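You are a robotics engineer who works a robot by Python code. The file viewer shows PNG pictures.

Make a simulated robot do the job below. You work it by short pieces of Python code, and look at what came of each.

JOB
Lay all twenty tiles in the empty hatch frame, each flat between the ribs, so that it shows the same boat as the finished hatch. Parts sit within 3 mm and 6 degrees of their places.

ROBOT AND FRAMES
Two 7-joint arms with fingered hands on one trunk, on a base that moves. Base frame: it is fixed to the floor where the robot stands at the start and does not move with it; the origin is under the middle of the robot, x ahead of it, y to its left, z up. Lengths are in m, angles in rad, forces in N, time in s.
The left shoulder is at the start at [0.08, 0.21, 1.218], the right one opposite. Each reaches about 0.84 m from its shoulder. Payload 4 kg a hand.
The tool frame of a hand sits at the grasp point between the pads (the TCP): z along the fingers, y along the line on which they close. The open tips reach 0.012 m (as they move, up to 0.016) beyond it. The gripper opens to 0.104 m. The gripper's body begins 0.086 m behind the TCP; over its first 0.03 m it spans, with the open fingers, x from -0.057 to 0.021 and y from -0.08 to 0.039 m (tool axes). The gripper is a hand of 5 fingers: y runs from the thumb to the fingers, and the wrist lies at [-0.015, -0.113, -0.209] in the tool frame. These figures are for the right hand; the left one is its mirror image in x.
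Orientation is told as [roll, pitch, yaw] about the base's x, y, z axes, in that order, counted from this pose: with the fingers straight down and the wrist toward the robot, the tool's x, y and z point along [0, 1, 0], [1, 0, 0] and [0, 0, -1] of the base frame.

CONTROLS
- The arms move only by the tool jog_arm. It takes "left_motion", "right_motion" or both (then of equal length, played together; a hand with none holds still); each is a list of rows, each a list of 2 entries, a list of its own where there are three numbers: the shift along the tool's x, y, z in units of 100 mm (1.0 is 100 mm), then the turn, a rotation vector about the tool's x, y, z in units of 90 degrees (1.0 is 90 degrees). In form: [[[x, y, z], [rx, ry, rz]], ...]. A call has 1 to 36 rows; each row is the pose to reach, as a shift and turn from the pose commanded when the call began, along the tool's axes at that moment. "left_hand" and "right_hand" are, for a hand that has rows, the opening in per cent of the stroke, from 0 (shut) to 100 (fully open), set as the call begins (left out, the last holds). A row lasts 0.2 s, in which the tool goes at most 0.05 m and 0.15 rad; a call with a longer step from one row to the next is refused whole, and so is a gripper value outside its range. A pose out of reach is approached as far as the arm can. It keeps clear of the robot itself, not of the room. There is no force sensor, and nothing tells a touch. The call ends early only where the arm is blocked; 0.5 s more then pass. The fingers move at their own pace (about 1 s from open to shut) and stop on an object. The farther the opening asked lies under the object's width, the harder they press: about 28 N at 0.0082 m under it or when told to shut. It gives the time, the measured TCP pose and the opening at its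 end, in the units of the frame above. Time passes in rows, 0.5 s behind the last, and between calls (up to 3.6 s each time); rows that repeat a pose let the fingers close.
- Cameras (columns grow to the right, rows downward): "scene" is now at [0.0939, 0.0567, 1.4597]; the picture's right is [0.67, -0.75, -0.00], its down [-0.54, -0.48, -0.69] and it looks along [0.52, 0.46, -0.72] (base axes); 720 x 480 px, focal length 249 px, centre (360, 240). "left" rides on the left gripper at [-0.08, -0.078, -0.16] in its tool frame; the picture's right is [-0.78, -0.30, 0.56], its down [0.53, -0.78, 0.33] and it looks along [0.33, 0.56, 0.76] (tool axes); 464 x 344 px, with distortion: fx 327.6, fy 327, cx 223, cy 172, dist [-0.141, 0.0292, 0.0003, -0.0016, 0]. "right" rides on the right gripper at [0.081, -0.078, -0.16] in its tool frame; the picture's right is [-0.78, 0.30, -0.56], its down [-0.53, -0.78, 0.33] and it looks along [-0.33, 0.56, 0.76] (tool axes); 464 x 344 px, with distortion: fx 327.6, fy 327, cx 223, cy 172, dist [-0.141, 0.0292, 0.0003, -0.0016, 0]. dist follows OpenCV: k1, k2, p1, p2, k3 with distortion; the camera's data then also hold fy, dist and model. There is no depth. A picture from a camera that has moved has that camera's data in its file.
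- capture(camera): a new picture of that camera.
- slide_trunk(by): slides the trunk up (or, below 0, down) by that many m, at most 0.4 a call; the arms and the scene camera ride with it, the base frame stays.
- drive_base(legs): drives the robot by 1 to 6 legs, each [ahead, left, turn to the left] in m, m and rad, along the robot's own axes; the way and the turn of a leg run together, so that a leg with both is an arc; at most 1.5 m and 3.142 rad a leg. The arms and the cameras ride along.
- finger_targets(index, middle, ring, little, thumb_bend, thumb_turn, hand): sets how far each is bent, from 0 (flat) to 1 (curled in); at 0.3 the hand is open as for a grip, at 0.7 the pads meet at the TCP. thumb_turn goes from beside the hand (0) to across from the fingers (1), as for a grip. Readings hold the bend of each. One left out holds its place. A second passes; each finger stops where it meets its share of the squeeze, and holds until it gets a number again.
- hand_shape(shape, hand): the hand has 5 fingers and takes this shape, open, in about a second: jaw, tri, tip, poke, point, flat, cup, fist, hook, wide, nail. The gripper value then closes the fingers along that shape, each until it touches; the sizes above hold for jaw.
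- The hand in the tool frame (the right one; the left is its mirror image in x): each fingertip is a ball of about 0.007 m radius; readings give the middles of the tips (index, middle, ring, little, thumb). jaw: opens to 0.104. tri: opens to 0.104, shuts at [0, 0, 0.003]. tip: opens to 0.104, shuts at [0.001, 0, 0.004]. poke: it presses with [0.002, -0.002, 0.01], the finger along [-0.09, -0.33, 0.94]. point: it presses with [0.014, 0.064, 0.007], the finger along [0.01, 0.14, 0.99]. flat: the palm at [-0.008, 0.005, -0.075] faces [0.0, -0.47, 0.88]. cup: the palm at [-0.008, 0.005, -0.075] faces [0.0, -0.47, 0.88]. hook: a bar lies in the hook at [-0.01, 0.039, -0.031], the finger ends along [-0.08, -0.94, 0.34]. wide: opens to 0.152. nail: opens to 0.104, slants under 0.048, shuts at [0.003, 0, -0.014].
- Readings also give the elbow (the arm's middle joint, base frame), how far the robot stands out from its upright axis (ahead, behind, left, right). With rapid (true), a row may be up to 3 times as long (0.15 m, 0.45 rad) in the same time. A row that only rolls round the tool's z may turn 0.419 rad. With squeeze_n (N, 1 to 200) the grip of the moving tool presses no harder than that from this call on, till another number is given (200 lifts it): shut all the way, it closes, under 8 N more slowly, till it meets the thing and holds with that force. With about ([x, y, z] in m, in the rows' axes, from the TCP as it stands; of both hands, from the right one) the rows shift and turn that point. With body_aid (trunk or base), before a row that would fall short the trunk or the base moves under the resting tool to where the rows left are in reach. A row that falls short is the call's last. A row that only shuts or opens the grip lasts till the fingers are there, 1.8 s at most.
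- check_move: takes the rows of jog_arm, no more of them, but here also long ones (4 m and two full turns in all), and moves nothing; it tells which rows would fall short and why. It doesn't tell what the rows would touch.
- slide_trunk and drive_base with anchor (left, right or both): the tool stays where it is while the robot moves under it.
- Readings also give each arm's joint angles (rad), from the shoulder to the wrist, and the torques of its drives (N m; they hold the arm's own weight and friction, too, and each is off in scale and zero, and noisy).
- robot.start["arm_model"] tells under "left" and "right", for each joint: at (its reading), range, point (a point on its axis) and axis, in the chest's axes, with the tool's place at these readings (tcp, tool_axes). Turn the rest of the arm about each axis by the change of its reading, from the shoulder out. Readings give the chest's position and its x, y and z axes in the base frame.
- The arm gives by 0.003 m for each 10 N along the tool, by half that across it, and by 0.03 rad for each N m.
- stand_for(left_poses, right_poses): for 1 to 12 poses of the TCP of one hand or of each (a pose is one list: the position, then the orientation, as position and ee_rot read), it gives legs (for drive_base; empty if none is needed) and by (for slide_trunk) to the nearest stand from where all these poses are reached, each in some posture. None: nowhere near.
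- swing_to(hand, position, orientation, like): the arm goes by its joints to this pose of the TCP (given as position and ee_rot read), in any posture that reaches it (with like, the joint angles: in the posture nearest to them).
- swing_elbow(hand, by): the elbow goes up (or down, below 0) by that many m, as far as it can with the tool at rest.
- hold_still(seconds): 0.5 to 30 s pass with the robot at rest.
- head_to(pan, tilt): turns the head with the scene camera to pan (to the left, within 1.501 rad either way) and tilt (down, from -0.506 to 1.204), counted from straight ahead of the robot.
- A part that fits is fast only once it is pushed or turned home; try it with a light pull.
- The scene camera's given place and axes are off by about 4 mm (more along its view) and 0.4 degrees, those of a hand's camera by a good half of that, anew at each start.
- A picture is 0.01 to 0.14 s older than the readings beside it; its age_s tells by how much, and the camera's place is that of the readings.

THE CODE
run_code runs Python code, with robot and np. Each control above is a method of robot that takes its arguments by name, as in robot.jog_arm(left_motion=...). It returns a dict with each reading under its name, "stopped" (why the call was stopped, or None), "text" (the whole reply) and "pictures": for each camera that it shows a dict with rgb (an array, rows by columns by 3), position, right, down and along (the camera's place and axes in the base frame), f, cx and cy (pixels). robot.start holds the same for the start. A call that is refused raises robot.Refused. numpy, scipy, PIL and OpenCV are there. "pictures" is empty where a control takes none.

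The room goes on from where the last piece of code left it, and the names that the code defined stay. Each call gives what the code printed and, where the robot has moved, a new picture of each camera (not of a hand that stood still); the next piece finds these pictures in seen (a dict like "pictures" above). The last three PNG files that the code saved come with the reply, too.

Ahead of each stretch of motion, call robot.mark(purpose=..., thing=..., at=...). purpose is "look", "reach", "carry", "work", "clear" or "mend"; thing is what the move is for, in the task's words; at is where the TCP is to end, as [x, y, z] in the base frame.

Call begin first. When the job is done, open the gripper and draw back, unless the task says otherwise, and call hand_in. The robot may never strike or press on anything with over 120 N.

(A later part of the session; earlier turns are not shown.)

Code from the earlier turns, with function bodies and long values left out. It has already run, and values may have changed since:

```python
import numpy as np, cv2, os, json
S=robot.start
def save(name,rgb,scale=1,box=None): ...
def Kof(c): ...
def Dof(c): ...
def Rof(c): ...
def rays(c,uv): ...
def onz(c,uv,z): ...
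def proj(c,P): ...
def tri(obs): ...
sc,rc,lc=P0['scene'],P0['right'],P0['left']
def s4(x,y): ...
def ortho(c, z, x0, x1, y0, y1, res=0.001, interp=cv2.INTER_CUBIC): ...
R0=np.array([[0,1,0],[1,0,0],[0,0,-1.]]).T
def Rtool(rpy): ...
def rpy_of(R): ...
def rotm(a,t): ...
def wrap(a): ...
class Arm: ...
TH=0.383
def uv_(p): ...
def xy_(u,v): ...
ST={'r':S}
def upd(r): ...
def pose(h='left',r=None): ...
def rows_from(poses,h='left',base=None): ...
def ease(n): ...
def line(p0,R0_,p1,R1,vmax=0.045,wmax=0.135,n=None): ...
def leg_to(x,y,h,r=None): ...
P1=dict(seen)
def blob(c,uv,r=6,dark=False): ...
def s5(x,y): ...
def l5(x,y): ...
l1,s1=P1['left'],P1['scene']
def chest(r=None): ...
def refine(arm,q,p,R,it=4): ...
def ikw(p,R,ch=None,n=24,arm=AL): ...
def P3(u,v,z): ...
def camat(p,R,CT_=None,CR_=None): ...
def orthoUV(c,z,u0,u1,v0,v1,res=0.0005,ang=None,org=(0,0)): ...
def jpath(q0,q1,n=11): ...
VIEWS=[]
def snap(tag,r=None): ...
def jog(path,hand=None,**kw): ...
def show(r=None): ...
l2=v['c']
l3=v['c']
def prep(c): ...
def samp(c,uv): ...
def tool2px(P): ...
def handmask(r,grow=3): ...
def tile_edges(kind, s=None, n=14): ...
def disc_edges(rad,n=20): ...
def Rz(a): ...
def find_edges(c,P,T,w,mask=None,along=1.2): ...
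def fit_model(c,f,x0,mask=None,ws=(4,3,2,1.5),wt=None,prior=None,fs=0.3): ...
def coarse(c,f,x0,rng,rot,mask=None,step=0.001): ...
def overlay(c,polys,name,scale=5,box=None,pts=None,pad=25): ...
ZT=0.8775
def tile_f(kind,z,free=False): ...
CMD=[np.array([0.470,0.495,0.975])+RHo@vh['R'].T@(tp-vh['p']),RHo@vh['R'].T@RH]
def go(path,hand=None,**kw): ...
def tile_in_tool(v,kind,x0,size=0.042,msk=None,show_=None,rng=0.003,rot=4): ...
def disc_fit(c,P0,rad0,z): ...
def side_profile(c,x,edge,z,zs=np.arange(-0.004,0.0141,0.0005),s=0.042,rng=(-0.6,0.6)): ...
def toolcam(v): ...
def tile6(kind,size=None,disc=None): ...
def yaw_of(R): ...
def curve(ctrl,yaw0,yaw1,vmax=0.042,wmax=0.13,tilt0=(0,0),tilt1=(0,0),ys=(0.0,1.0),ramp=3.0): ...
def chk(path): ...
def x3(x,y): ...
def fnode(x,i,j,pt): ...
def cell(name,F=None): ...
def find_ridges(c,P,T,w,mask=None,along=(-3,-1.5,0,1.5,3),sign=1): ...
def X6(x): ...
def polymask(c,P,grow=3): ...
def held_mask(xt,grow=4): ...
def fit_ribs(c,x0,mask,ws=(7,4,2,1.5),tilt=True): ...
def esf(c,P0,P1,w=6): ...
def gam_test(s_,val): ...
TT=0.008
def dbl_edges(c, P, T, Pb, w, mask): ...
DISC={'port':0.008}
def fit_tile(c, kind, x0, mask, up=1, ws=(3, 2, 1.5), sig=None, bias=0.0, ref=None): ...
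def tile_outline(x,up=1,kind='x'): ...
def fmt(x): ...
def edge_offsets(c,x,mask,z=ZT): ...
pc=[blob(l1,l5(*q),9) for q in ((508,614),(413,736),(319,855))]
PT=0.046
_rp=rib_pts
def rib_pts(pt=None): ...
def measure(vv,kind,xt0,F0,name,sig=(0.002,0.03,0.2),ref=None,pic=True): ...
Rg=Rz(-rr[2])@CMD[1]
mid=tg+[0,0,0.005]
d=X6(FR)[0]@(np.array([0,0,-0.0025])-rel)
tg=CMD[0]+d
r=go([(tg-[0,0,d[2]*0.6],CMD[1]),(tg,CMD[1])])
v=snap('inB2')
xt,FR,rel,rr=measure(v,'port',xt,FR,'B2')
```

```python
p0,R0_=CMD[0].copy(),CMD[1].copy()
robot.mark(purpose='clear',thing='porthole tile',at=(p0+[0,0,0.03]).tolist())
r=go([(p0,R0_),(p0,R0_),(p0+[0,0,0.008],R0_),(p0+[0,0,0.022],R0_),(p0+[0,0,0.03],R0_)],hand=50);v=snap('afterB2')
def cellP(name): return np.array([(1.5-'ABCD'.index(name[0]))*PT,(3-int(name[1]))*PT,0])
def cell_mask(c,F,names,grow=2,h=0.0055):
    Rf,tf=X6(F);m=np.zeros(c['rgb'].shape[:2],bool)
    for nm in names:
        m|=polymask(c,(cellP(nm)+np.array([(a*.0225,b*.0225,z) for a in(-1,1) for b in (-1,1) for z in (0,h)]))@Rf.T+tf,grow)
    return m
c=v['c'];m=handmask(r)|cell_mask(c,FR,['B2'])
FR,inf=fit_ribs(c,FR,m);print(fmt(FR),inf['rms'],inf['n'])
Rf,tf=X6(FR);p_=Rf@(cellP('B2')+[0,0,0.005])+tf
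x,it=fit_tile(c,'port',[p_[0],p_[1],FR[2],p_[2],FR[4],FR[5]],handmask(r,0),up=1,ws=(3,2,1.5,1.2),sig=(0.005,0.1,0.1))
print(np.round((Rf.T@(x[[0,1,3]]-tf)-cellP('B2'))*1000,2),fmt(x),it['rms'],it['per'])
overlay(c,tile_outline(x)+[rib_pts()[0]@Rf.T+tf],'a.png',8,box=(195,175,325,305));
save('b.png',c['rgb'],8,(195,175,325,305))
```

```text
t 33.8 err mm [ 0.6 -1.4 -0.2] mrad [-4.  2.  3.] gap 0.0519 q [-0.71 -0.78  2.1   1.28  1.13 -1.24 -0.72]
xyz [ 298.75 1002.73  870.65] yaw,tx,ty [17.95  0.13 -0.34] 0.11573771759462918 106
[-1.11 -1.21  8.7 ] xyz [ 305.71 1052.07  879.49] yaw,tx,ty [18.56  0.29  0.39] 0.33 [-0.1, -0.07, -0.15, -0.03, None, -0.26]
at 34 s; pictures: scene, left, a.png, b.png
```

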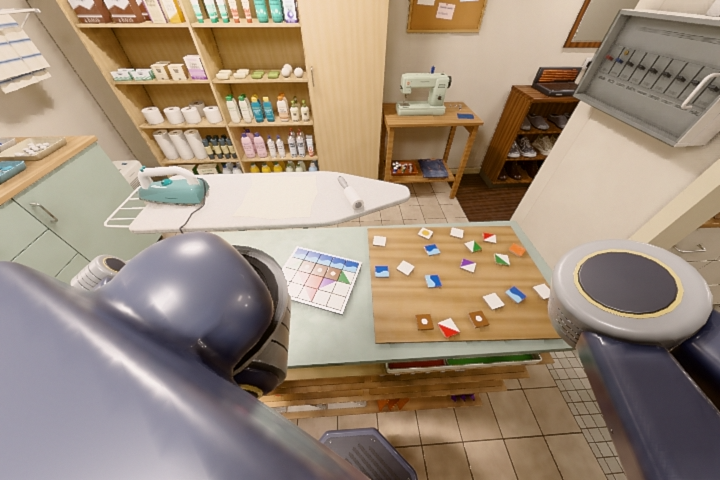

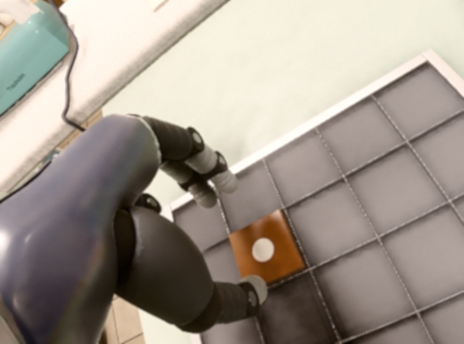

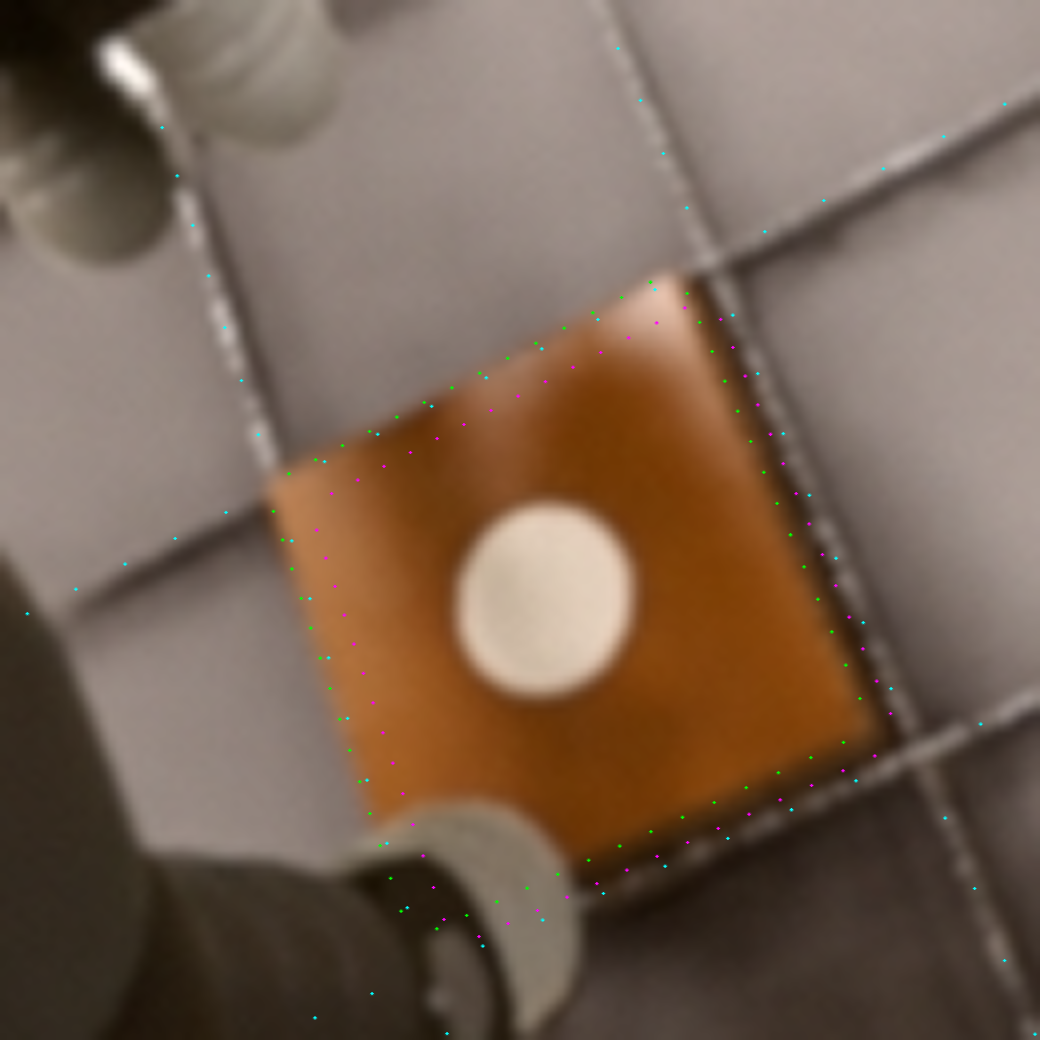

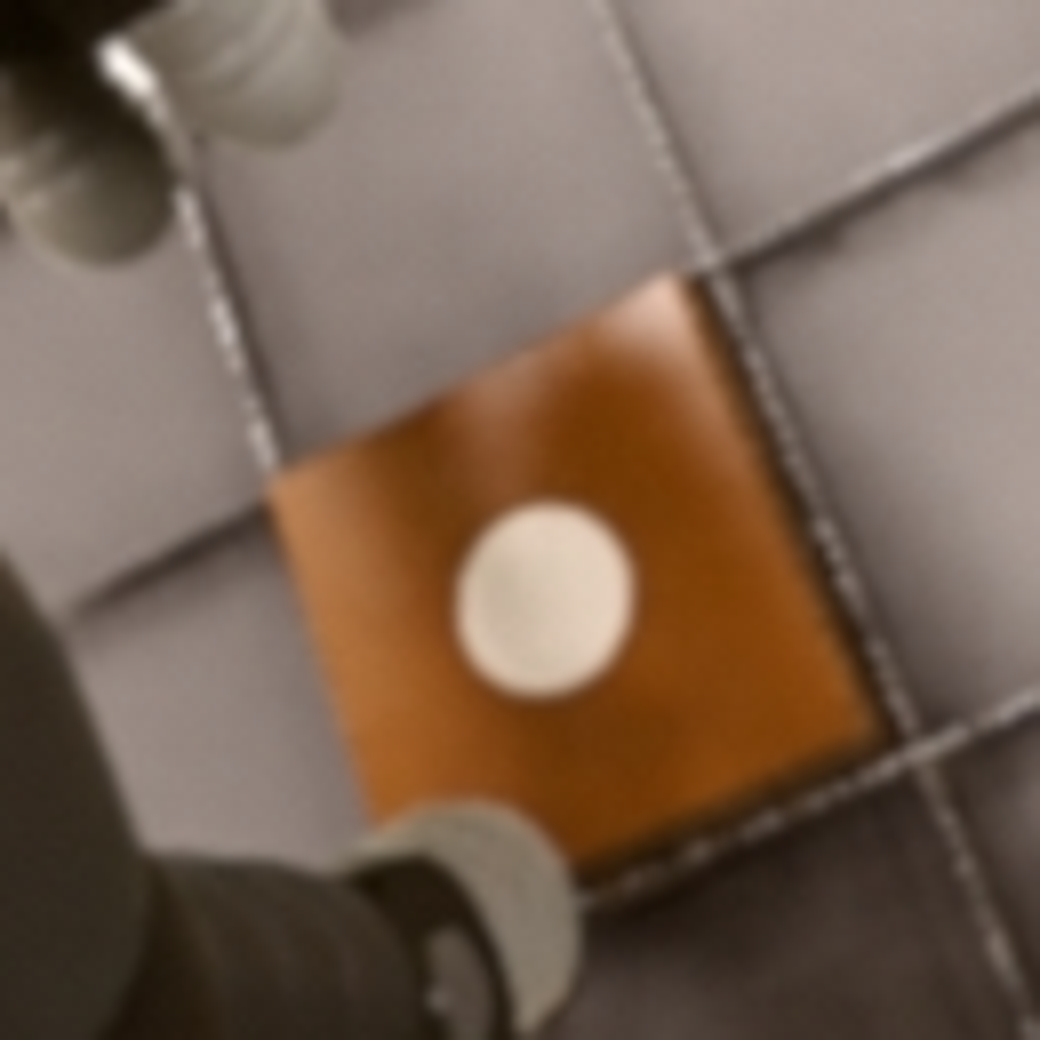

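```python
# name: kind, u, v, yaw in degrees from the table normal (triangles: colour at the local (+,+) corner; waves: dark side toward local +x)
T0={'w1':('white',0.873,0.303,-3),'sun':('sun',0.893,0.125,-40),'w3':('white',0.888,0.007,-25),'r4':('red',0.86,-0.10,-22),'or':('orange',0.795,-0.172,40),
'g6':('green',0.817,-0.028,-165),'g7':('green',0.757,-0.103,72),'v8':('wave',0.81,0.12,11),'pu':('purple',0.736,0.019,-33),'w10':('white',0.738,0.227,48),
'v11':('wave',0.682,0.15,-88),'v12':('wave',0.728,0.305,-2),'w13':('white',0.63,-0.17,8),'v14':('wave',0.621,-0.083,-60),'w15':('white',0.603,-0.007,15),
'v16':('wave',0.545,-0.172,-84),'p17':('port',0.552,0.057,4),'r18':('red',0.531,0.148,107),'p19':('port',0.552,0.209,0)}
s1=P1['scene'];TL={}
cams={'l0':lc,'r0':rc,'l1':l1,'l2':l2,'l3':l3}
mk={'l0':handmask(S,6),'l1':handmask(S,6),'l2':handmask(VIEWS[1]['r']),'l3':handmask(VIEWS[2]['r']),'r0':None}
for nm,(k,u,v_,a) in T0.items():
    best=[]
    for cn,c in cams.items():
        p=P3(u,v_,ZT);uv=proj(c,p)[0];q=(p-c['position'])@Rof(c)
        if not(q[2]>0 and np.hypot(q[0],q[1])<q[2] and 18<uv[0]<446 and 14<uv[1]<330) or (mk[cn] is not None and mk[cn][int(uv[1]),int(uv[0])]): continue
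        f=tile_f(k,ZT);x=coarse(c,f,[p[0],p[1],TH+np.radians(a)],0.014,16,mk[cn],step=0.002);x,inf=fit_model(c,f,x,mk[cn],ws=(2,1.5))
        best.append((np.linalg.norm(p-c['position']),cn,x,inf['rms']))
    best.sort(key=lambda b:b[0]);TL[nm]=dict(kind=k,x=best[0][2])
    print(nm,[(b[1],np.round(uv_(b[2])[0],3).tolist(),round(float(np.degrees(b[2][2]-TH))),round(b[3],1)) for b in best])
def drawmap(c,z=ZT):
    o=orthoUV(c,z,0.47,0.95,-0.25,0.37,0.0005).copy()
    for nm,t in TL.items():
        x=t['x'];px=lambda P:tuple(int(round(q)) for q in ((0.37-uv_(P)[0,1])/0.0005,(0.95-uv_(P)[0,0])/0.0005))
        C=np.array([x[0],x[1],0]);cs=[px(C+Rz(x[2])@[a*.021,b*.021,0]) for a,b in((1,1),(1,-1),(-1,-1),(-1,1))]
        cv2.polylines(o,[np.array(cs)],True,(0,0,0),1,cv2.LINE_AA);cv2.putText(o,nm,(px(C)[0]-20,px(C)[1]+75),0,0.7,(0,0,0),2)
        if t['kind'] in('red','green','purple'): cv2.circle(o,px(C+Rz(x[2])@[.013,.013,0]),6,(255,255,0),-1)
        if t['kind']=='wave': cv2.circle(o,px(C+Rz(x[2])@[.014,0,0]),6,(255,255,0),-1)
    return o
save('a.png',drawmap(sc))
```

```text
w1 [('l1', [0.868, 0.298], -12, 0.7)]
sun [('l3', [0.899, 0.125], -37, 0.7), ('l2', [0.903, 0.12], -37, 0.7), ('l0', [0.898, 0.123], -37, 0.6), ('l1', [0.902, 0.122], -37, 0.7)]
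w3 [('l0', [0.894, 0.004], -24, 0.6)]
r4 [('r0', [0.869, -0.105], -18, 0.5)]
or [('r0', [0.805, -0.178], 42, 0.6)]
g6 [('l0', [0.824, -0.031], -161, 0.4)]
g7 [('r0', [0.766, -0.104], 74, 0.4)]
v8 [('l3', [0.817, 0.12], 11, 0.4), ('l2', [0.819, 0.118], 12, 0.4), ('l0', [0.816, 0.119], 11, 0.3), ('l1', [0.817, 0.118], 11, 0.4)]
pu [('l0', [0.742, 0.018], -32, 0.5)]
w10 [('l2', [0.743, 0.227], 49, 0.7), ('l1', [0.742, 0.227], 48, 0.7)]
v11 [('l3', [0.687, 0.151], -87, 0.3), ('l2', [0.688, 0.149], -87, 0.4), ('l0', [0.686, 0.15], -87, 0.4), ('l1', [0.687, 0.15], -87, 0.4)]
v12 [('l3', [0.731, 0.307], -2, 0.1), ('l2', [0.734, 0.306], -3, 0.4), ('l1', [0.733, 0.306], -2, 0.4), ('l0', [0.732, 0.308], -3, 0.3)]
w13 [('r0', [0.634, -0.175], 14, 0.7)]
v14 [('l0', [0.625, -0.087], -61, 0.4)]
w15 [('l0', [0.606, -0.01], 16, 0.7)]
v16 [('r0', [0.549, -0.177], -77, 0.6)]
p17 [('l0', [0.555, 0.055], 8, 0.2)]
r18 [('l0', [0.533, 0.147], 108, 0.5)]
p19 [('l3', [0.555, 0.21], 0, 0.3), ('l0', [0.555, 0.209], 0, 0.2)]
at 34 s; pictures: a.png
```

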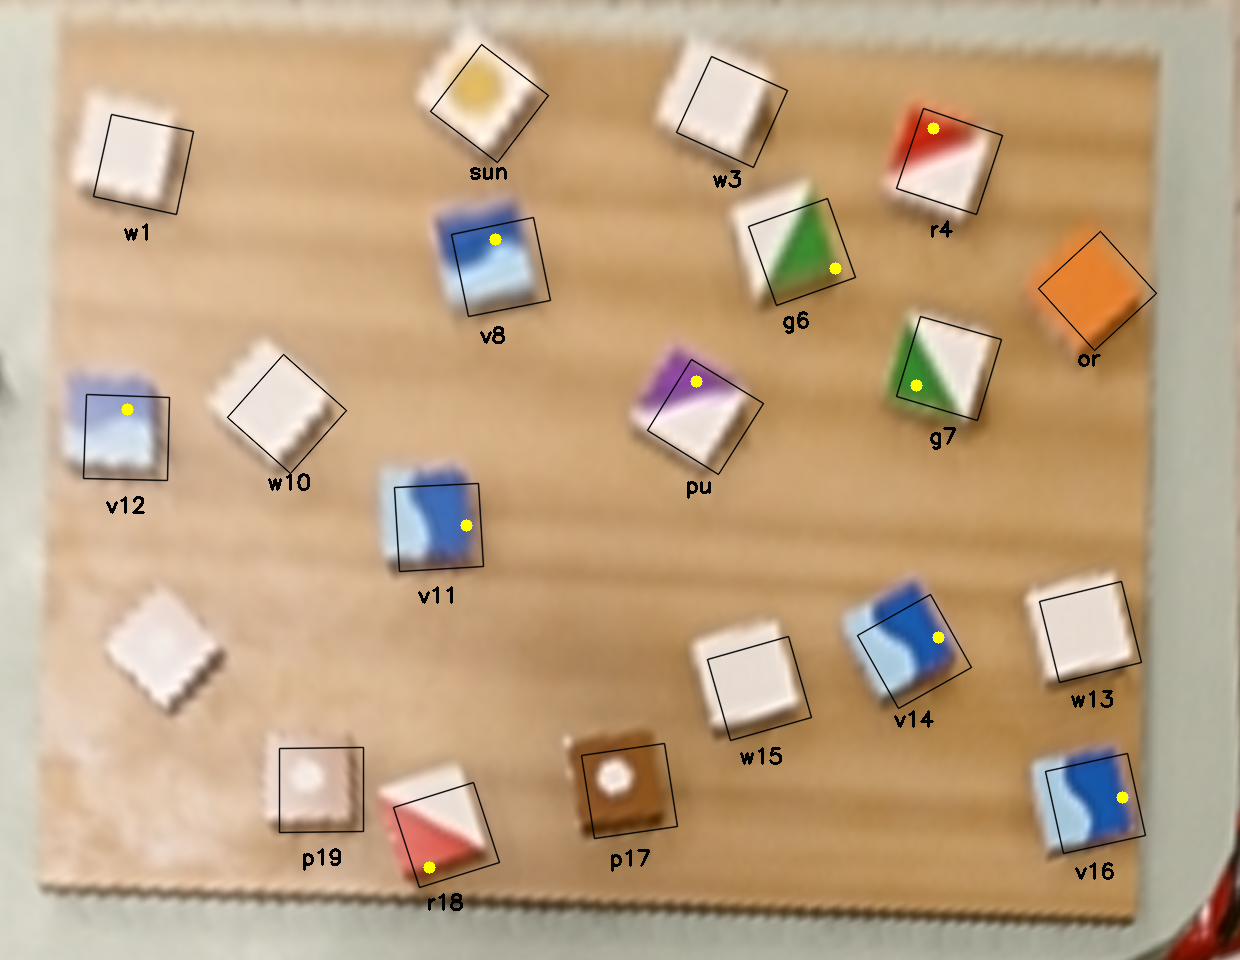

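```python
PLACED={'B2':dict(kind='port',off=np.zeros(3))}
FYAW=np.radians(18.0)
def arc(p1,yaw1,h0=0.05,h1=0.05,pre=(),tilt1=(0,0),vmax=0.044,ys=(0.06,0.9),bend=None):
    p0=CMD[0].copy();R=CMD[1];y0=ST.get('yaw',yaw_of(R));y0=y0+float(wrap(yaw_of(R)-y0));t0=rpy_of(R)[:2]
    path=[(p0+[0,0,dz],R) for dz in pre];ps=path[-1][0] if pre else p0
    ctrl=[ps,ps+[0,0,h0]]+([np.array(bend)] if bend is not None else [])+[p1+[0,0,h1],p1]
    return path+curve(ctrl,y0,yaw1,vmax=vmax,wmax=0.135,tilt0=t0,tilt1=tilt1,ys=ys)
def pick_yaw(nm,approx):
    a=TL[nm]['x'][2];t=TH+np.radians(approx);return t+float(wrap(4*(a-t)))/4
def locate(vv,nm,rng=0.008,rot=6,name='a.png'):
    t=TL[nm];c=vv['c'];m=handmask(vv['r'],1);f=tile_f(t['kind'],ZT)
    x=coarse(c,f,t['x'],rng,rot,m);x6=np.array([x[0],x[1],x[2],ZT,0,0])
    x6,inf=fit_tile(c,t['kind'],x6,m,up=1,ws=(2.5,1.5,1.2),sig=(1e-5,1e-4,1e-4))
    dx=x6[:3]-t['x'];print(nm,'at',np.round(x6[:2],4),'shift mm',np.round(dx[:2]*1000,1),'deg',round(np.degrees(dx[2]),1),'rms',inf['rms'],inf['n'],inf['per'])
    if name: overlay(c,tile_outline(x6),name,4,box=(195,170,325,310))
    return x6[:3],inf
def approach(nm,approx,hand=52,**kw):
    t=TL[nm];y=pick_yaw(nm,approx);R=Rtool([0,0,y]);p=np.r_[t['x'][:2],0.905]-R@[-0.0017,0.0005,0]
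    path=arc(p,y,**kw)
    if not chk(path): return None
    robot.mark(purpose='reach',thing=WORD[t['kind']],at=[float(p[0]),float(p[1]),0.884])
    r=go(path,hand=hand if abs(r_gap()-hand*0.00104)>0.004 else None);ST['yaw']=y
    v=snap('hov_'+nm);x,inf=locate(v,nm);t['seen']=x;t['inf']=inf;return v
def r_gap(): return ST['r']['left_finger_gap']
WORD={'port':'porthole tile','wave':'wave tile','white':'white tile','sun':'sun tile','orange':'orange tile','red':'red sail tile','green':'green hull tile','purple':'purple sail tile'}
v=approach('v12',-2,h0=0.04,h1=0.06)
```

```text
CHECK: left hand would fall short: row 15, 16 (row 15: joint 1 at its end (1 is at the shoulder); short by 0.029 m and 0.0 rad; another posture of the arm reaches the last pose; with body_aid the robot looks for a place from which the rows are in reach)
left fingertips at the last pose, as now bent (base frame): [[0.597, 0.562, 0.901], [0.59, 0.579, 0.901], [0.547, 0.58, 0.961], [0.542, 0.591, 0.967], [0.531, 0.548, 0.902]]
at 34 s; pictures: scene
```

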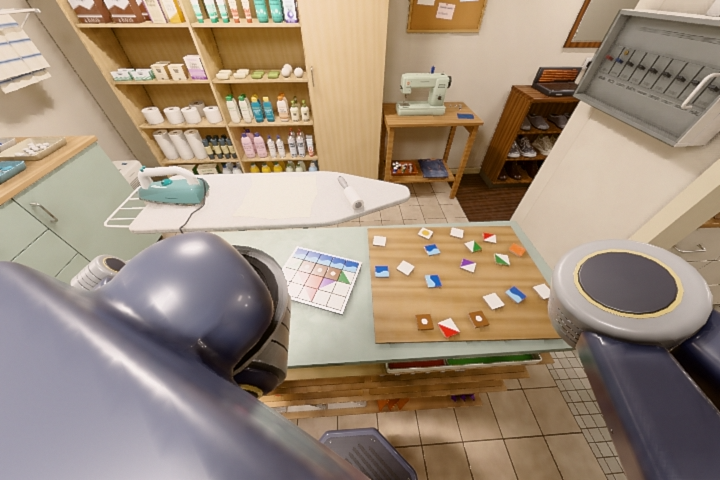

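```python
def chk_txt(path):
    return robot.check_move(left_motion=rows_from(path,base=CMD))['text'].split('\n')[0][:110]
t=TL['v12'];y=pick_yaw('v12',-2);R=Rtool([0,0,y]);p=np.r_[t['x'][:2],0.905]
far=[(P3(0.62,0.0,0.93),Rtool([0,0,TH-1.2]))]
for ub in (0.6,0.5,0.4,0.3):
  for zb in (0.96,1.1):
    path=arc(p,y,h0=0.04,h1=0.06,bend=P3(ub,0.5,zb));U=uv_(np.array([q[0] for q in path]))
    print(ub,zb,len(path),'min u',U[:,0].min().round(3),chk_txt(path+far))
```

```text
0.6 0.96 16 min u 0.663 every row is in reach
0.6 1.1 17 min u 0.663 left hand would fall short: row 15, 16, 17, 18 (row 15: joint 1 at its end (1 is at the shoulder); short by 0.
0.5 0.96 16 min u 0.628 every row is in reach
0.5 1.1 17 min u 0.628 every row is in reach
0.4 0.96 17 min u 0.591 every row is in reach
0.4 1.1 18 min u 0.591 left hand would fall short: row 10 (row 10: the arm would meet the robot's body; short by 0.007 m and 0.0 rad;
0.3 0.96 18 min u 0.554 every row is in reach
0.3 1.1 19 min u 0.554 left hand would fall short: row 9, 10, 11, 12, 13, 14, 15, 16, 17, 18, 19, 20 (row 9: the arm would meet the r
at 34 s; pictures: scene
```

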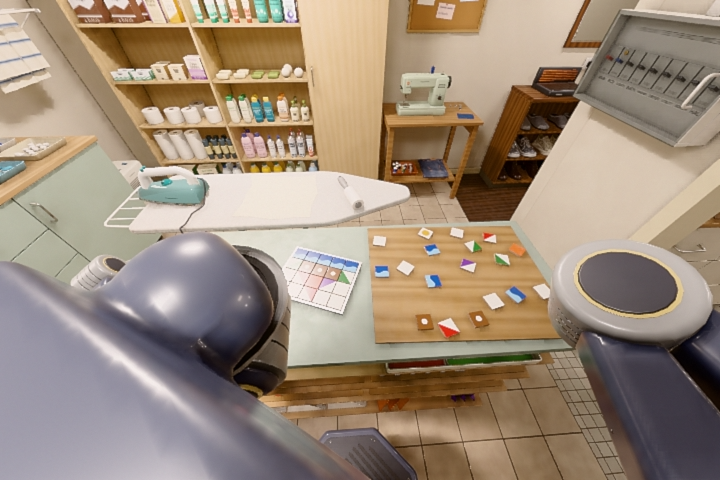

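```python
v=approach('v12',-2,h0=0.04,h1=0.06,bend=P3(0.5,0.5,0.96))
```

```text
t 38.2 err mm [-1.7 -2.2 -1.3] mrad [-3.  4. -1.] gap 0.0519 q [-0.17  0.24  0.34  1.7  -0.42 -1.37  0.54]
v12 at [0.5649 0.5585] shift mm [1.2 0.6] deg -0.9 rms 0.42 71 [0.23, 0.33, -0.51, -0.02, None, None]
at 38 s; pictures: scene, left, a.png
```

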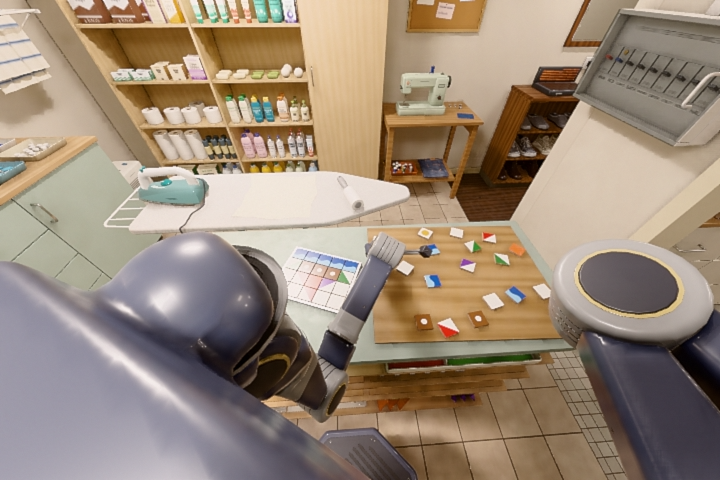

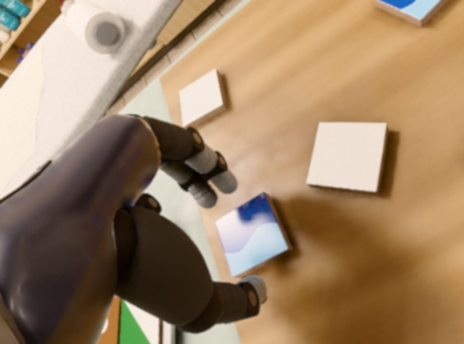

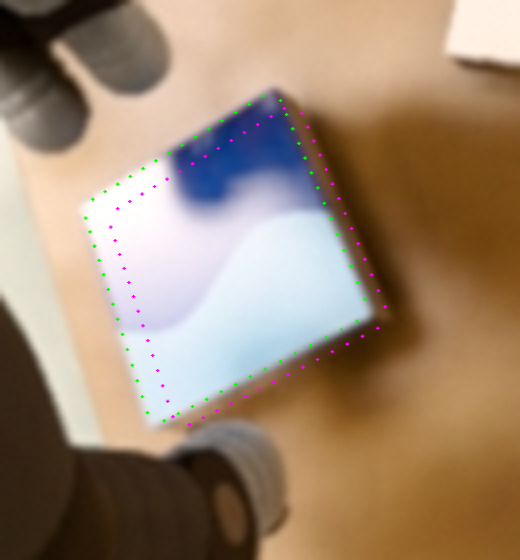

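```python
GZ=0.8836;GOFF=np.array([-0.0017,0.0,0.0])
def descend(nm,gz=None):
    gz=GZ if gz is None else gz
    t=TL[nm];p,R=pose();x=t['seen'];y0=yaw_of(R);dy=float(wrap(4*(x[2]-y0)))/4
    Rg=Rz(dy)@CMD[1];want=np.r_[x[:2],gz]-(Rz(dy)@R@GOFF)*[1,1,0];tg=CMD[0]+want-p
    hz=CMD[0][2]-tg[2]
    r=go([(tg+[0,0,hz*0.62],Rg),(tg+[0,0,hz*0.2],Rg),(tg,Rg)]);v=snap('pre_'+nm)
    x,inf=locate(v,nm,name=None) if False else fit_tile(v['c'],t['kind'],[x[0],x[1],x[2],ZT,0,0],handmask(r,1),up=1,ws=(2.5,1.5,1.2),sig=(1e-5,1e-4,1e-4))
    loc=v['R'].T@(x[[0,1,3]]-v['p']);print('tile in tool',np.round(loc*1000,1),'dyaw',round(np.degrees(float(wrap(4*(x[2]-yaw_of(v['R']))))/4),1),inf['rms'])
    t['k']=int(round(float(wrap(x[2]-yaw_of(v['R'])))/(np.pi/2)))%4;t['loc']=loc
    return loc
def close():
    r=go([(CMD[0].copy(),CMD[1].copy())],hand=0,squeeze_n=6);print(np.array(r['left_fingertips'])[[0,1,4]].tolist());return snap('grip')
def held_x0(nm):
    # tile axes in the tool frame (z flipped): the colour corner / dark side follows from the quarter turns at the pick
    return np.array([-0.0022,-0.003,0.02,0.0093,0.01,0.04])
def held_kind_yaw(nm):
    # world yaw of tile = tool yaw + k*90deg. tile (+,+) corner in tool axes:
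    k=TL[nm]['k'];d=Rz(k*np.pi/2)@[1,1,0];dt=R0.T@d;return np.arctan2(dt[1],dt[0])-np.pi/4
def fit_held(vv,nm,x0=None,sig=(0.002,0.03,0.2),name=None):
    c=toolcam(vv);m=handmask(vv['r'],0);k=TL[nm]['kind'];ref=held_x0(nm);ref[2]+=held_kind_yaw(nm)
    if x0 is None:
        f,_=tile6(k,disc=DISC.get(k));x0=coarse(c,f,ref,0.003,6,m,step=0.0005)
    x,it=fit_tile(c,k,x0,m,up=-1,ws=(2.5,1.5,1.2),sig=sig,ref=ref)
    xx=x.copy();xx[2]=wrap(4*x[2])/4;print('held',fmt(xx),it['rms'],it['n'],it['per'])
    if name: overlay(c,tile_outline(x,-1),name,6,box=(190,175,310,295))
    return x,it
loc=descend('v12')
if abs(loc[0]+0.0017)<0.002 and abs(loc[1])<0.003 and 0.0048<loc[2]<0.0076:
    close();robot.mark(purpose='carry',thing='wave tile',at=cell('A1').tolist())
    p0=CMD[0].copy();r=go([(p0+[0,0,dz],CMD[1]) for dz in (0.006,0.016,0.03)]);print(np.array(r['left_fingertips'])[[0,1,4]].tolist())
    v=snap('lift_v12');xt,it=fit_held(v,'v12',name='a.png')
```

```text
t 39.1 err mm [-1.1 -0.6 -0. ] mrad [-1.  6. -1.] gap 0.0519 q [-0.15  0.22  0.35  1.65 -0.4  -1.3   0.52]
tile in tool [-3.4  0.4  7.4] dyaw 0.5 0.43
t 40.4 err mm [-1.   0.3  1.5] mrad [-2.  3. -1.] gap 0.0333 q [-0.15  0.22  0.35  1.65 -0.4  -1.3   0.52]
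[[-0.0086, 0.0221, 0.0043], [0.0085, 0.0207, 0.0035], [-0.001, -0.0228, 0.0023]]
t 41.5 err mm [-2.9  1.  -0.3] mrad [-0.  4. -1.] gap 0.0318 q [-0.14  0.26  0.35  1.71 -0.4  -1.39  0.48]
[[-0.009, 0.0204, 0.0026], [0.0085, 0.0207, 0.0035], [0.0004, -0.0219, 0.0018]]
held xyz [-3.25 -3.78  9.28] yaw,tx,ty [-0.3   0.37  0.32] 0.23 50 [-0.21, -0.03, 0.03, -0.01, None, None]
at 42 s; pictures: scene, left, a.png
```

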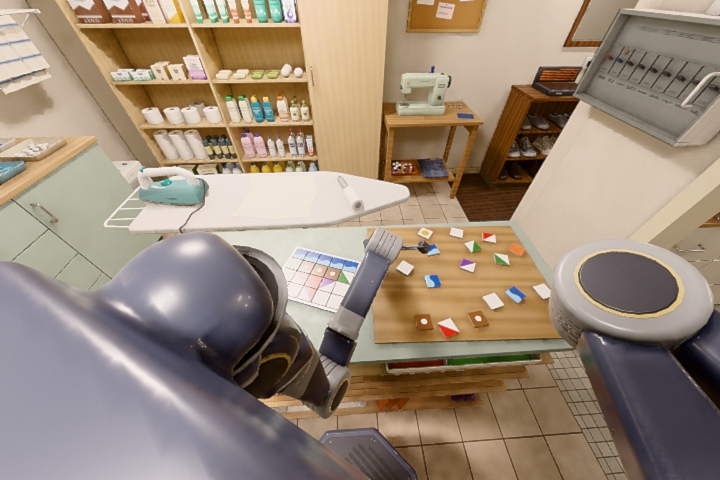

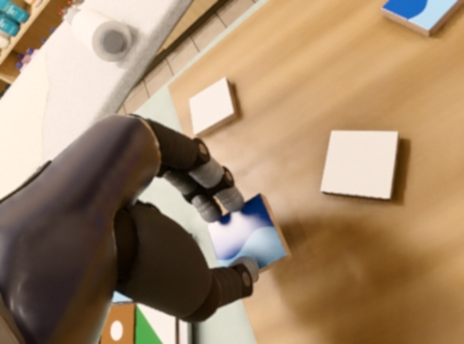

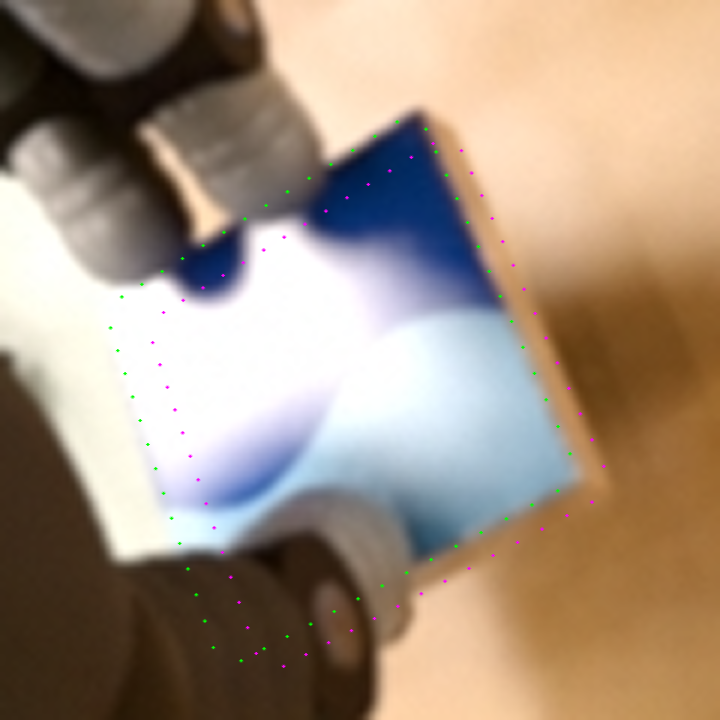

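```python
TGT={'A1':0,'A2':0,'A3':0,'A4':0,'A5':0,'B1':180,'B5':90,'C2':-90,'C4':0,'D3':-90}
def carry(nm,cl,psi,xt=None,pre=(),hb=0.011,**kw):
    xt=held_x0(nm) if xt is None else xt
    y=FR[2]+np.radians(psi)+float(wrap(4*xt[2]))/4;R=Rtool([0,0,y])
    if cl in TGT:
        e=wrap(np.radians(psi+90*TL[nm]['k']-TGT[cl]));assert abs(e)<0.01,'wrong turn'
    p=cell(cl)+[0,0,hb+TT]-R@xt[[0,1,3]]
    path=arc(p,y,pre=pre,**kw)
    if not chk(path): return None
    robot.mark(purpose='carry',thing=WORD[TL[nm]['kind']],at=(p-[0,0,hb+0.002]).tolist())
    go(path);ST['yaw']=y
    return snap('hov_'+cl)
def fit_frame(vv,extra_mask=None):
    c=vv['c'];m=handmask(vv['r'])|cell_mask(c,FR,list(PLACED),grow=3)
    if extra_mask is not None: m|=extra_mask
    F0=FR.copy();F0[4:]=0
    xf,inf=fit_ribs(c,F0,m);vv['xf']=xf;print('frame',fmt(xf),round(inf['rms'],2),inf['n']);return xf,inf
def rel_of(vv,xt,xf,cl):
    Rf,tf=X6(xf);Rt,tt=X6(xt)
    rel=Rf.T@(vv['p']+vv['R']@(tt+Rt@[0,0,TT])-tf)-cellP(cl)
    Rq=Rt@Rz(-np.round(xt[2]/(np.pi/2))*np.pi/2);M=Rf.T@vv['R']@Rq;nz=-M[:,2];yw=float(wrap(4*np.arctan2(M[1,1],M[0,1])))/4
    print('bottom centre rel.',cl,np.round(rel*1000,2),'yaw',round(np.degrees(yw),2),'normal lean deg',np.round(np.degrees(nz[:2]),1))
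    return rel,yw
def meas(vv,nm,cl,xt=None,name='a.png',sig=(0.001,0.03,0.15),refit=True):
    global FR
    if refit: xt,it=fit_held(vv,nm,xt,sig=sig)
    xf,inf=fit_frame(vv,held_mask(xt));FR=xf.copy();rel,yw=rel_of(vv,xt,xf,cl)
    if name:
        Rf,tf=X6(xf);overlay(toolcam(vv),tile_outline(xt,-1)+[((rib_pts()[0]@Rf.T+tf)-vv['p'])@vv['R']],name,6,box=(190,175,320,305))
    return xt,rel,yw
v=carry('v12','A1',0,xt,h0=0.03,h1=0.07)
if v: xt,rel,yw=meas(v,'v12','A1',xt)
```

```text
t 45.6 err mm [1.1 3.6 1. ] mrad [1. 3. 1.] gap 0.0315 q [ 1.44  0.85  0.78  0.95  0.08 -1.47 -1.35]
held xyz [-3.36 -3.96  8.82] yaw,tx,ty [-0.39  0.43  0.11] 0.25 50 [-0.04, -0.15, 0.09, 0.08, None, None]
frame xyz [ 298.93 1002.47  870.97] yaw,tx,ty [17.96 -0.14 -0.12] 0.16 40
bottom centre rel. A1 [ 1.89  3.3  12.3 ] yaw 0.13 normal lean deg [ 0.6 -0.4]
at 46 s; pictures: scene, left, a.png
```

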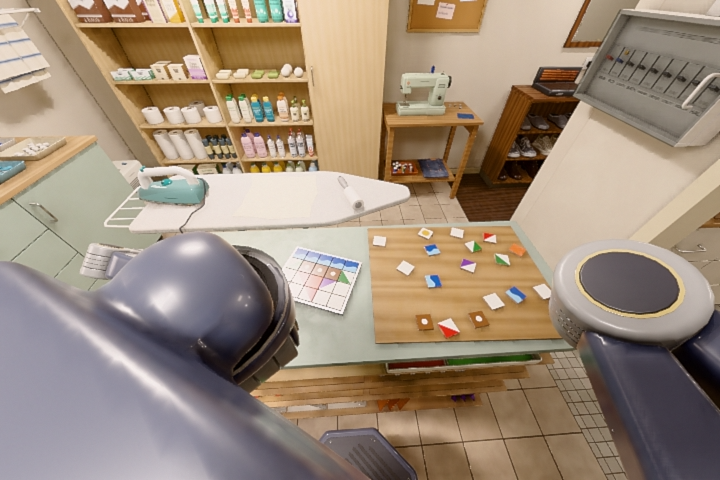

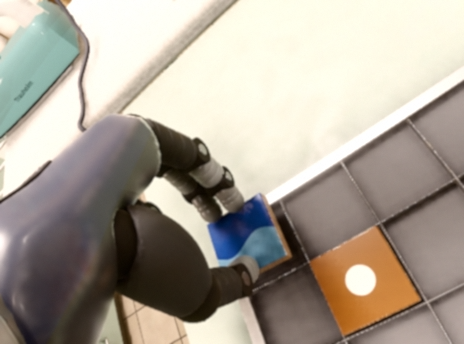

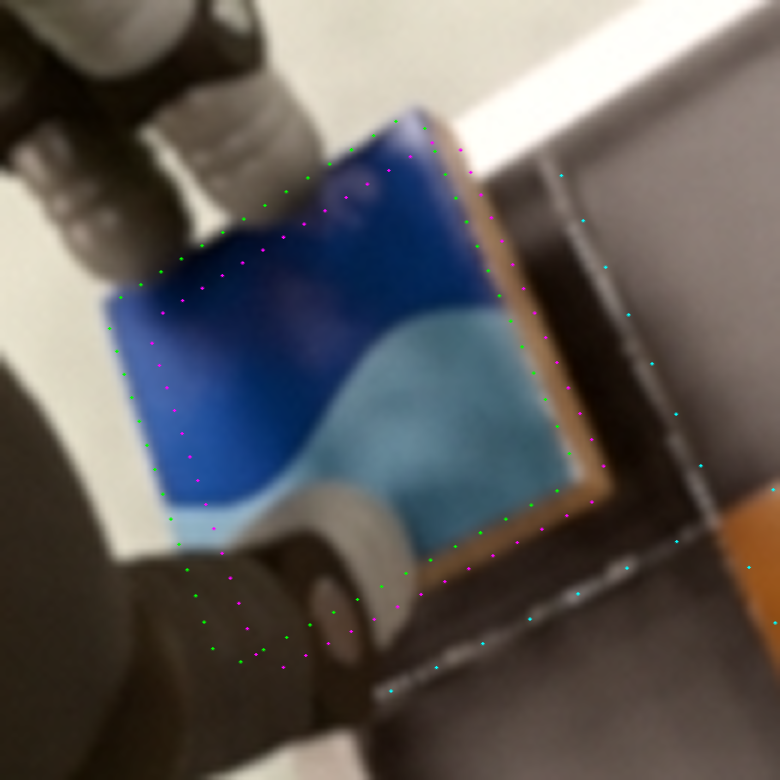

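```python
def framecam(vv,xf=None):
    Rf,tf=X6(vv['xf'] if xf is None else xf);c=dict(vv['c']);M=Rf.T@Rof(c)
    c.update(position=Rf.T@(c['position']-tf),right=M[:,0],down=M[:,1],along=M[:,2]);return c
va=[q for q in VIEWS if q['tag']=='afterB2'][0];vb=VIEWS[-1]
va['xf']=fit_ribs(va['c'],[0.29875,1.00273,np.radians(17.95),0.87065,0,0],handmask(va['r'])|cell_mask(va['c'],FR,['B2'],3))[0]
for z in (0.004,0.005,0.006,0.008):
    o=[]
    for q in (va,vb):
        c=framecam(q);b=disc_fit(c,onz(c,blob(c,proj(c,cellP('B2')+[0,0,0.005])[0],19),z)[0],0.008,z)[0];o.append(np.round((b-cellP('B2'))*1000,2))
    print(z,o)
c=framecam(vb);x,it=fit_tile(c,'port',[0.023,0.046,0,0.005,0,0],None,up=1,ws=(2.5,1.5,1.2),sig=(1e-5,1e-4,1e-4));print(fmt(x),it['per'])
save('a.png',orthoUV(c,0.005,-0.01,0.11,-0.02,0.13,0.00012,0,(0,0)))
```

```text
0.004 [array([0.69, 0.7 , 8.01]), array([0.5 , 0.65, 8.03])]
0.005 [array([0.34, 0.36, 7.97]), array([0.35, 0.49, 7.99])]
0.006 [array([-0.  ,  0.02,  7.93]), array([0.21, 0.32, 7.95])]
0.008 [array([-0.7 , -0.67,  7.85]), array([-0.07, -0.  ,  7.86])]
xyz [23.3  46.49  5.  ] yaw,tx,ty [-2.66  0.    0.  ] [-0.3, 0.09, 0.43, 0.4, None, -0.02]
at 46 s; pictures: a.png
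```

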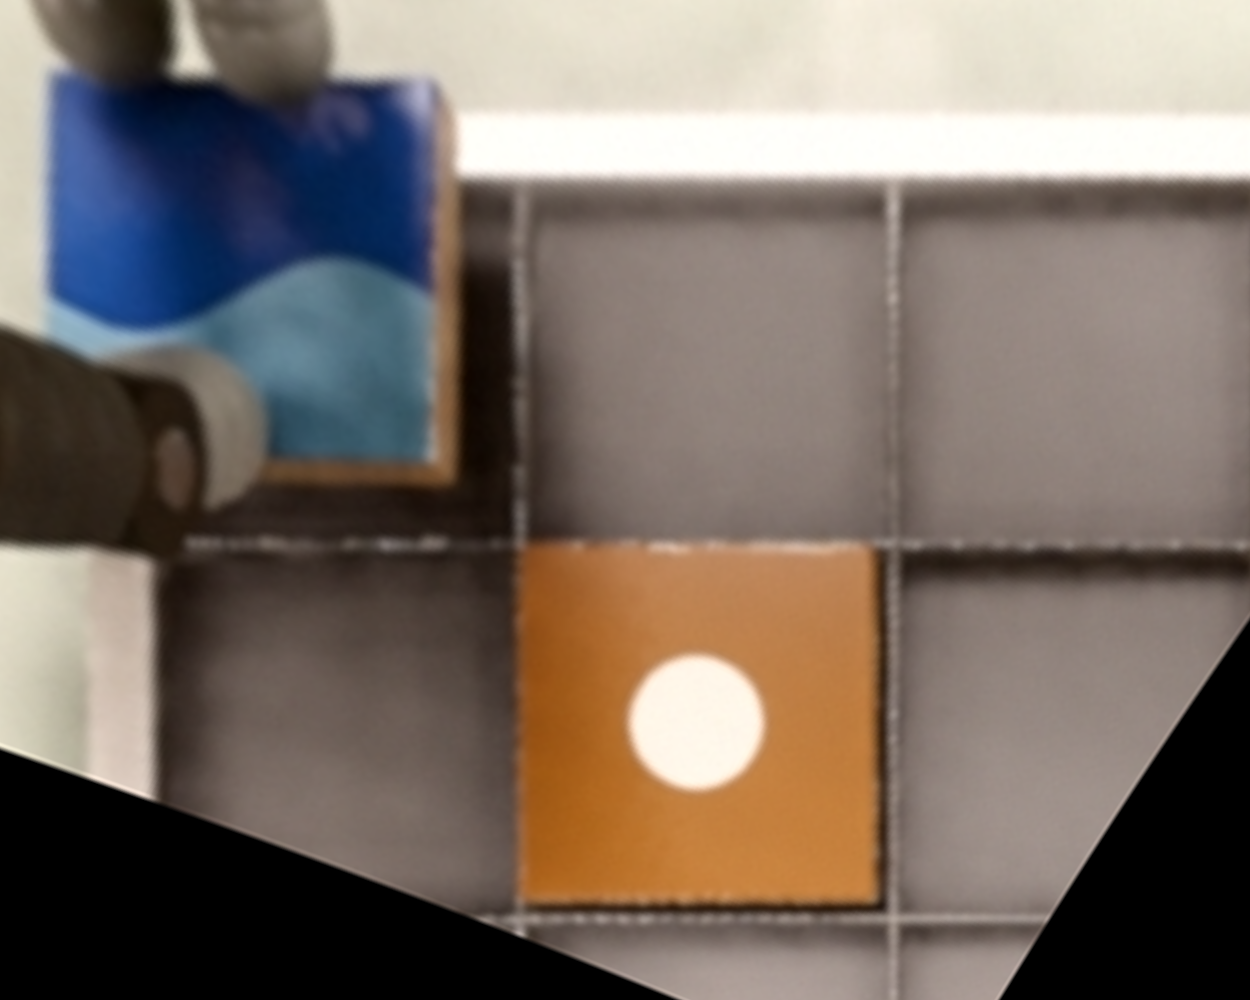

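```python
ZS=0.0048
def top_fit(c,kind,x0,mask,z=ZS,free=True,ws=(2,1.5,1.2)):
    P,T,I=tile_edges(kind,0.0424)
    def f(x):
        s=x[3]/0.0424 if free else 1;R=Rz(x[2]);return (P*s)@R.T+[x[0],x[1],z],T@R.T
    x,inf=fit_model(c,f,[x0[0],x0[1],x0[2],0.0424],mask,ws=ws,prior=lambda x:[(x[3]-0.0424)*100]);return x,inf
for q in (va,vb):
    x,inf=top_fit(framecam(q),'port',[0.0234,0.0465,0],handmask(q['r'],0));print(np.round(x*1000,2),inf['rms'])
for q in VIEWS:
    if q['tag'] in('touch1','pre1','grip1','lift1','frame_hi','hovB2','lowB2','inB2'):
        c=toolcam(q);P,T,I=disc_edges(0.008,40);ty={'lift1':0.03,'frame_hi':0.03,'hovB2':0.1,'lowB2':0.065,'inB2':0.065}.get(q['tag'],0);Rr=rotm([0,1,0],ty)
        p_=onz(c,blob(c,(238,236),19),0.008)[0];x,inf=fit_model(c,lambda x:(P@Rr.T+x,T@Rr.T),p_,handmask(q['r'],0),ws=(3,2,1.5));s=''
        if 'B2' in q['tag']:
            xf=fit_ribs(q['c'],[0.2987,1.0027,np.radians(18),0.8708,0,0],handmask(q['r'])|held_mask(np.array([-0.002,-0.003,0,0.009,0,0.06])))[0];q['xf']=xf;Rf,tf=X6(xf)
            s=np.round((Rf.T@(q['p']+q['R']@x-tf)-cellP('B2'))*1000,2);s=(s,'TCP',np.round((Rf.T@(q['p']-tf)-cellP('B2'))*1000,2))
        print(q['tag'],np.round(x*1000,2),round(inf['rms'],2),s)
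```

```text
[23.12 46.1  18.89 42.63] 0.302782448618209
[23.34 46.41  2.04 43.42] 0.24708473067107853
touch1 [-1.38  0.71  2.73] 0.05 
pre1 [-1.65  1.25  6.  ] 0.06 
grip1 [-1.62 -2.24  7.72] 0.08 
lift1 [-2.31 -3.48  9.12] 0.12 
frame_hi [-3.58 -4.96  6.57] 0.24 
hovB2 [-2.28 -3.61  9.53] 0.15 (array([-6.05, -6.02, 28.58]), 'TCP', array([-2.54, -3.11, 37.98]))
lowB2 [-1.41 -2.74 11.01] 0.08 (array([1.54, 1.99, 9.17]), 'TCP', array([ 4.23,  4.17, 20.07]))
inB2 [-1.14 -3.65 10.85] 0.06 (array([0.62, 0.18, 4.78]), 'TCP', array([ 4.24,  2.13, 15.52]))
at 46 s; pictures: none, as the robot has not moved
```

```python
TS=0.0423
_te=tile_edges
def tile_edges(kind,s=None,n=14): return _te(kind,TS if (s is None or abs(s-0.042)<1e-9) else s,n)
def held_x0(nm): return np.array([-0.002,-0.0028,0.01,0.0105,0.01,0.02])
STEPS=[]
def step(vv,rel,yw,zt,alpha,cl,tag):
    Rf,tf=X6(vv['xf']);d=Rf@(np.array([0,0,zt])-rel);err=vv['p']-CMD[0]
    tg=CMD[0]+d+alpha*err;Rg=Rz(-yw)@CMD[1] if abs(yw)>0.004 else CMD[1].copy();dz=CMD[0][2]-tg[2];c0=CMD[0].copy()
    path=[(tg+[0,0,dz*0.6],Rg),(tg+[0,0,dz*0.2],Rg),(tg,Rg)] if dz>0.007 else [(tg+[0,0,dz*0.6],Rg),(tg,Rg)]
    go(path);v=snap(tag+cl);STEPS.append(dict(v0=vv,v1=v,dc=tg-c0,err0=err,err1=v['p']-CMD[0],cl=cl));return v
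def laststep():
    s=STEPS[-1];o=[]
    for q in (s['v0'],s['v1']):
        Rf,tf=X6(q['xf']);o.append(Rf.T@(q['p']-tf))
    s['da']=o[1]-o[0];s['dcf']=Rf.T@s['dc'];s['e0f']=Rf.T@s['err0']
    print('step cmd',np.round(s['dcf']*1000,1),'done',np.round(s['da']*1000,1),'err before',np.round(s['e0f']*1000,1))
v=VIEWS[-1];xt,rel,yw=meas(v,'v12','A1',xt,name=None)
v=step(v,rel,yw,0.003,0.6,'A1','low');xt,rel,yw=meas(v,'v12','A1',xt);laststep()
```

```text
held xyz [-2.81 -3.45 10.  ] yaw,tx,ty [-0.39  0.44  0.05] 0.24 50 [-0.05, -0.15, 0.08, 0.08, None, None]
frame xyz [ 298.93 1002.47  870.97] yaw,tx,ty [17.96 -0.14 -0.12] 0.16 40
bottom centre rel. A1 [ 2.39  3.84 11.12] yaw 0.14 normal lean deg [ 0.6 -0.3]
t 46.5 err mm [0.3 1.1 0.3] mrad [-1.  2.  3.] gap 0.0315 q [ 1.44  0.83  0.78  0.96  0.09 -1.46 -1.36]
held xyz [-2.17 -2.87 10.72] yaw,tx,ty [ 0.77  0.28 -0.29] 0.24 50 [0.03, -0.01, -0.09, -0.02, None, None]
frame xyz [ 299.24 1002.02  870.94] yaw,tx,ty [18.12  0.45  0.53] 0.13 29
bottom centre rel. A1 [0.45 0.58 1.53] yaw -1.07 normal lean deg [0.  0.9]
step cmd [-1.  -2.1 -7.5] done [-2.7 -3.6 -8.9] err before [2.2 3.1 1. ]
at 47 s; pictures: scene, left, a.png
```

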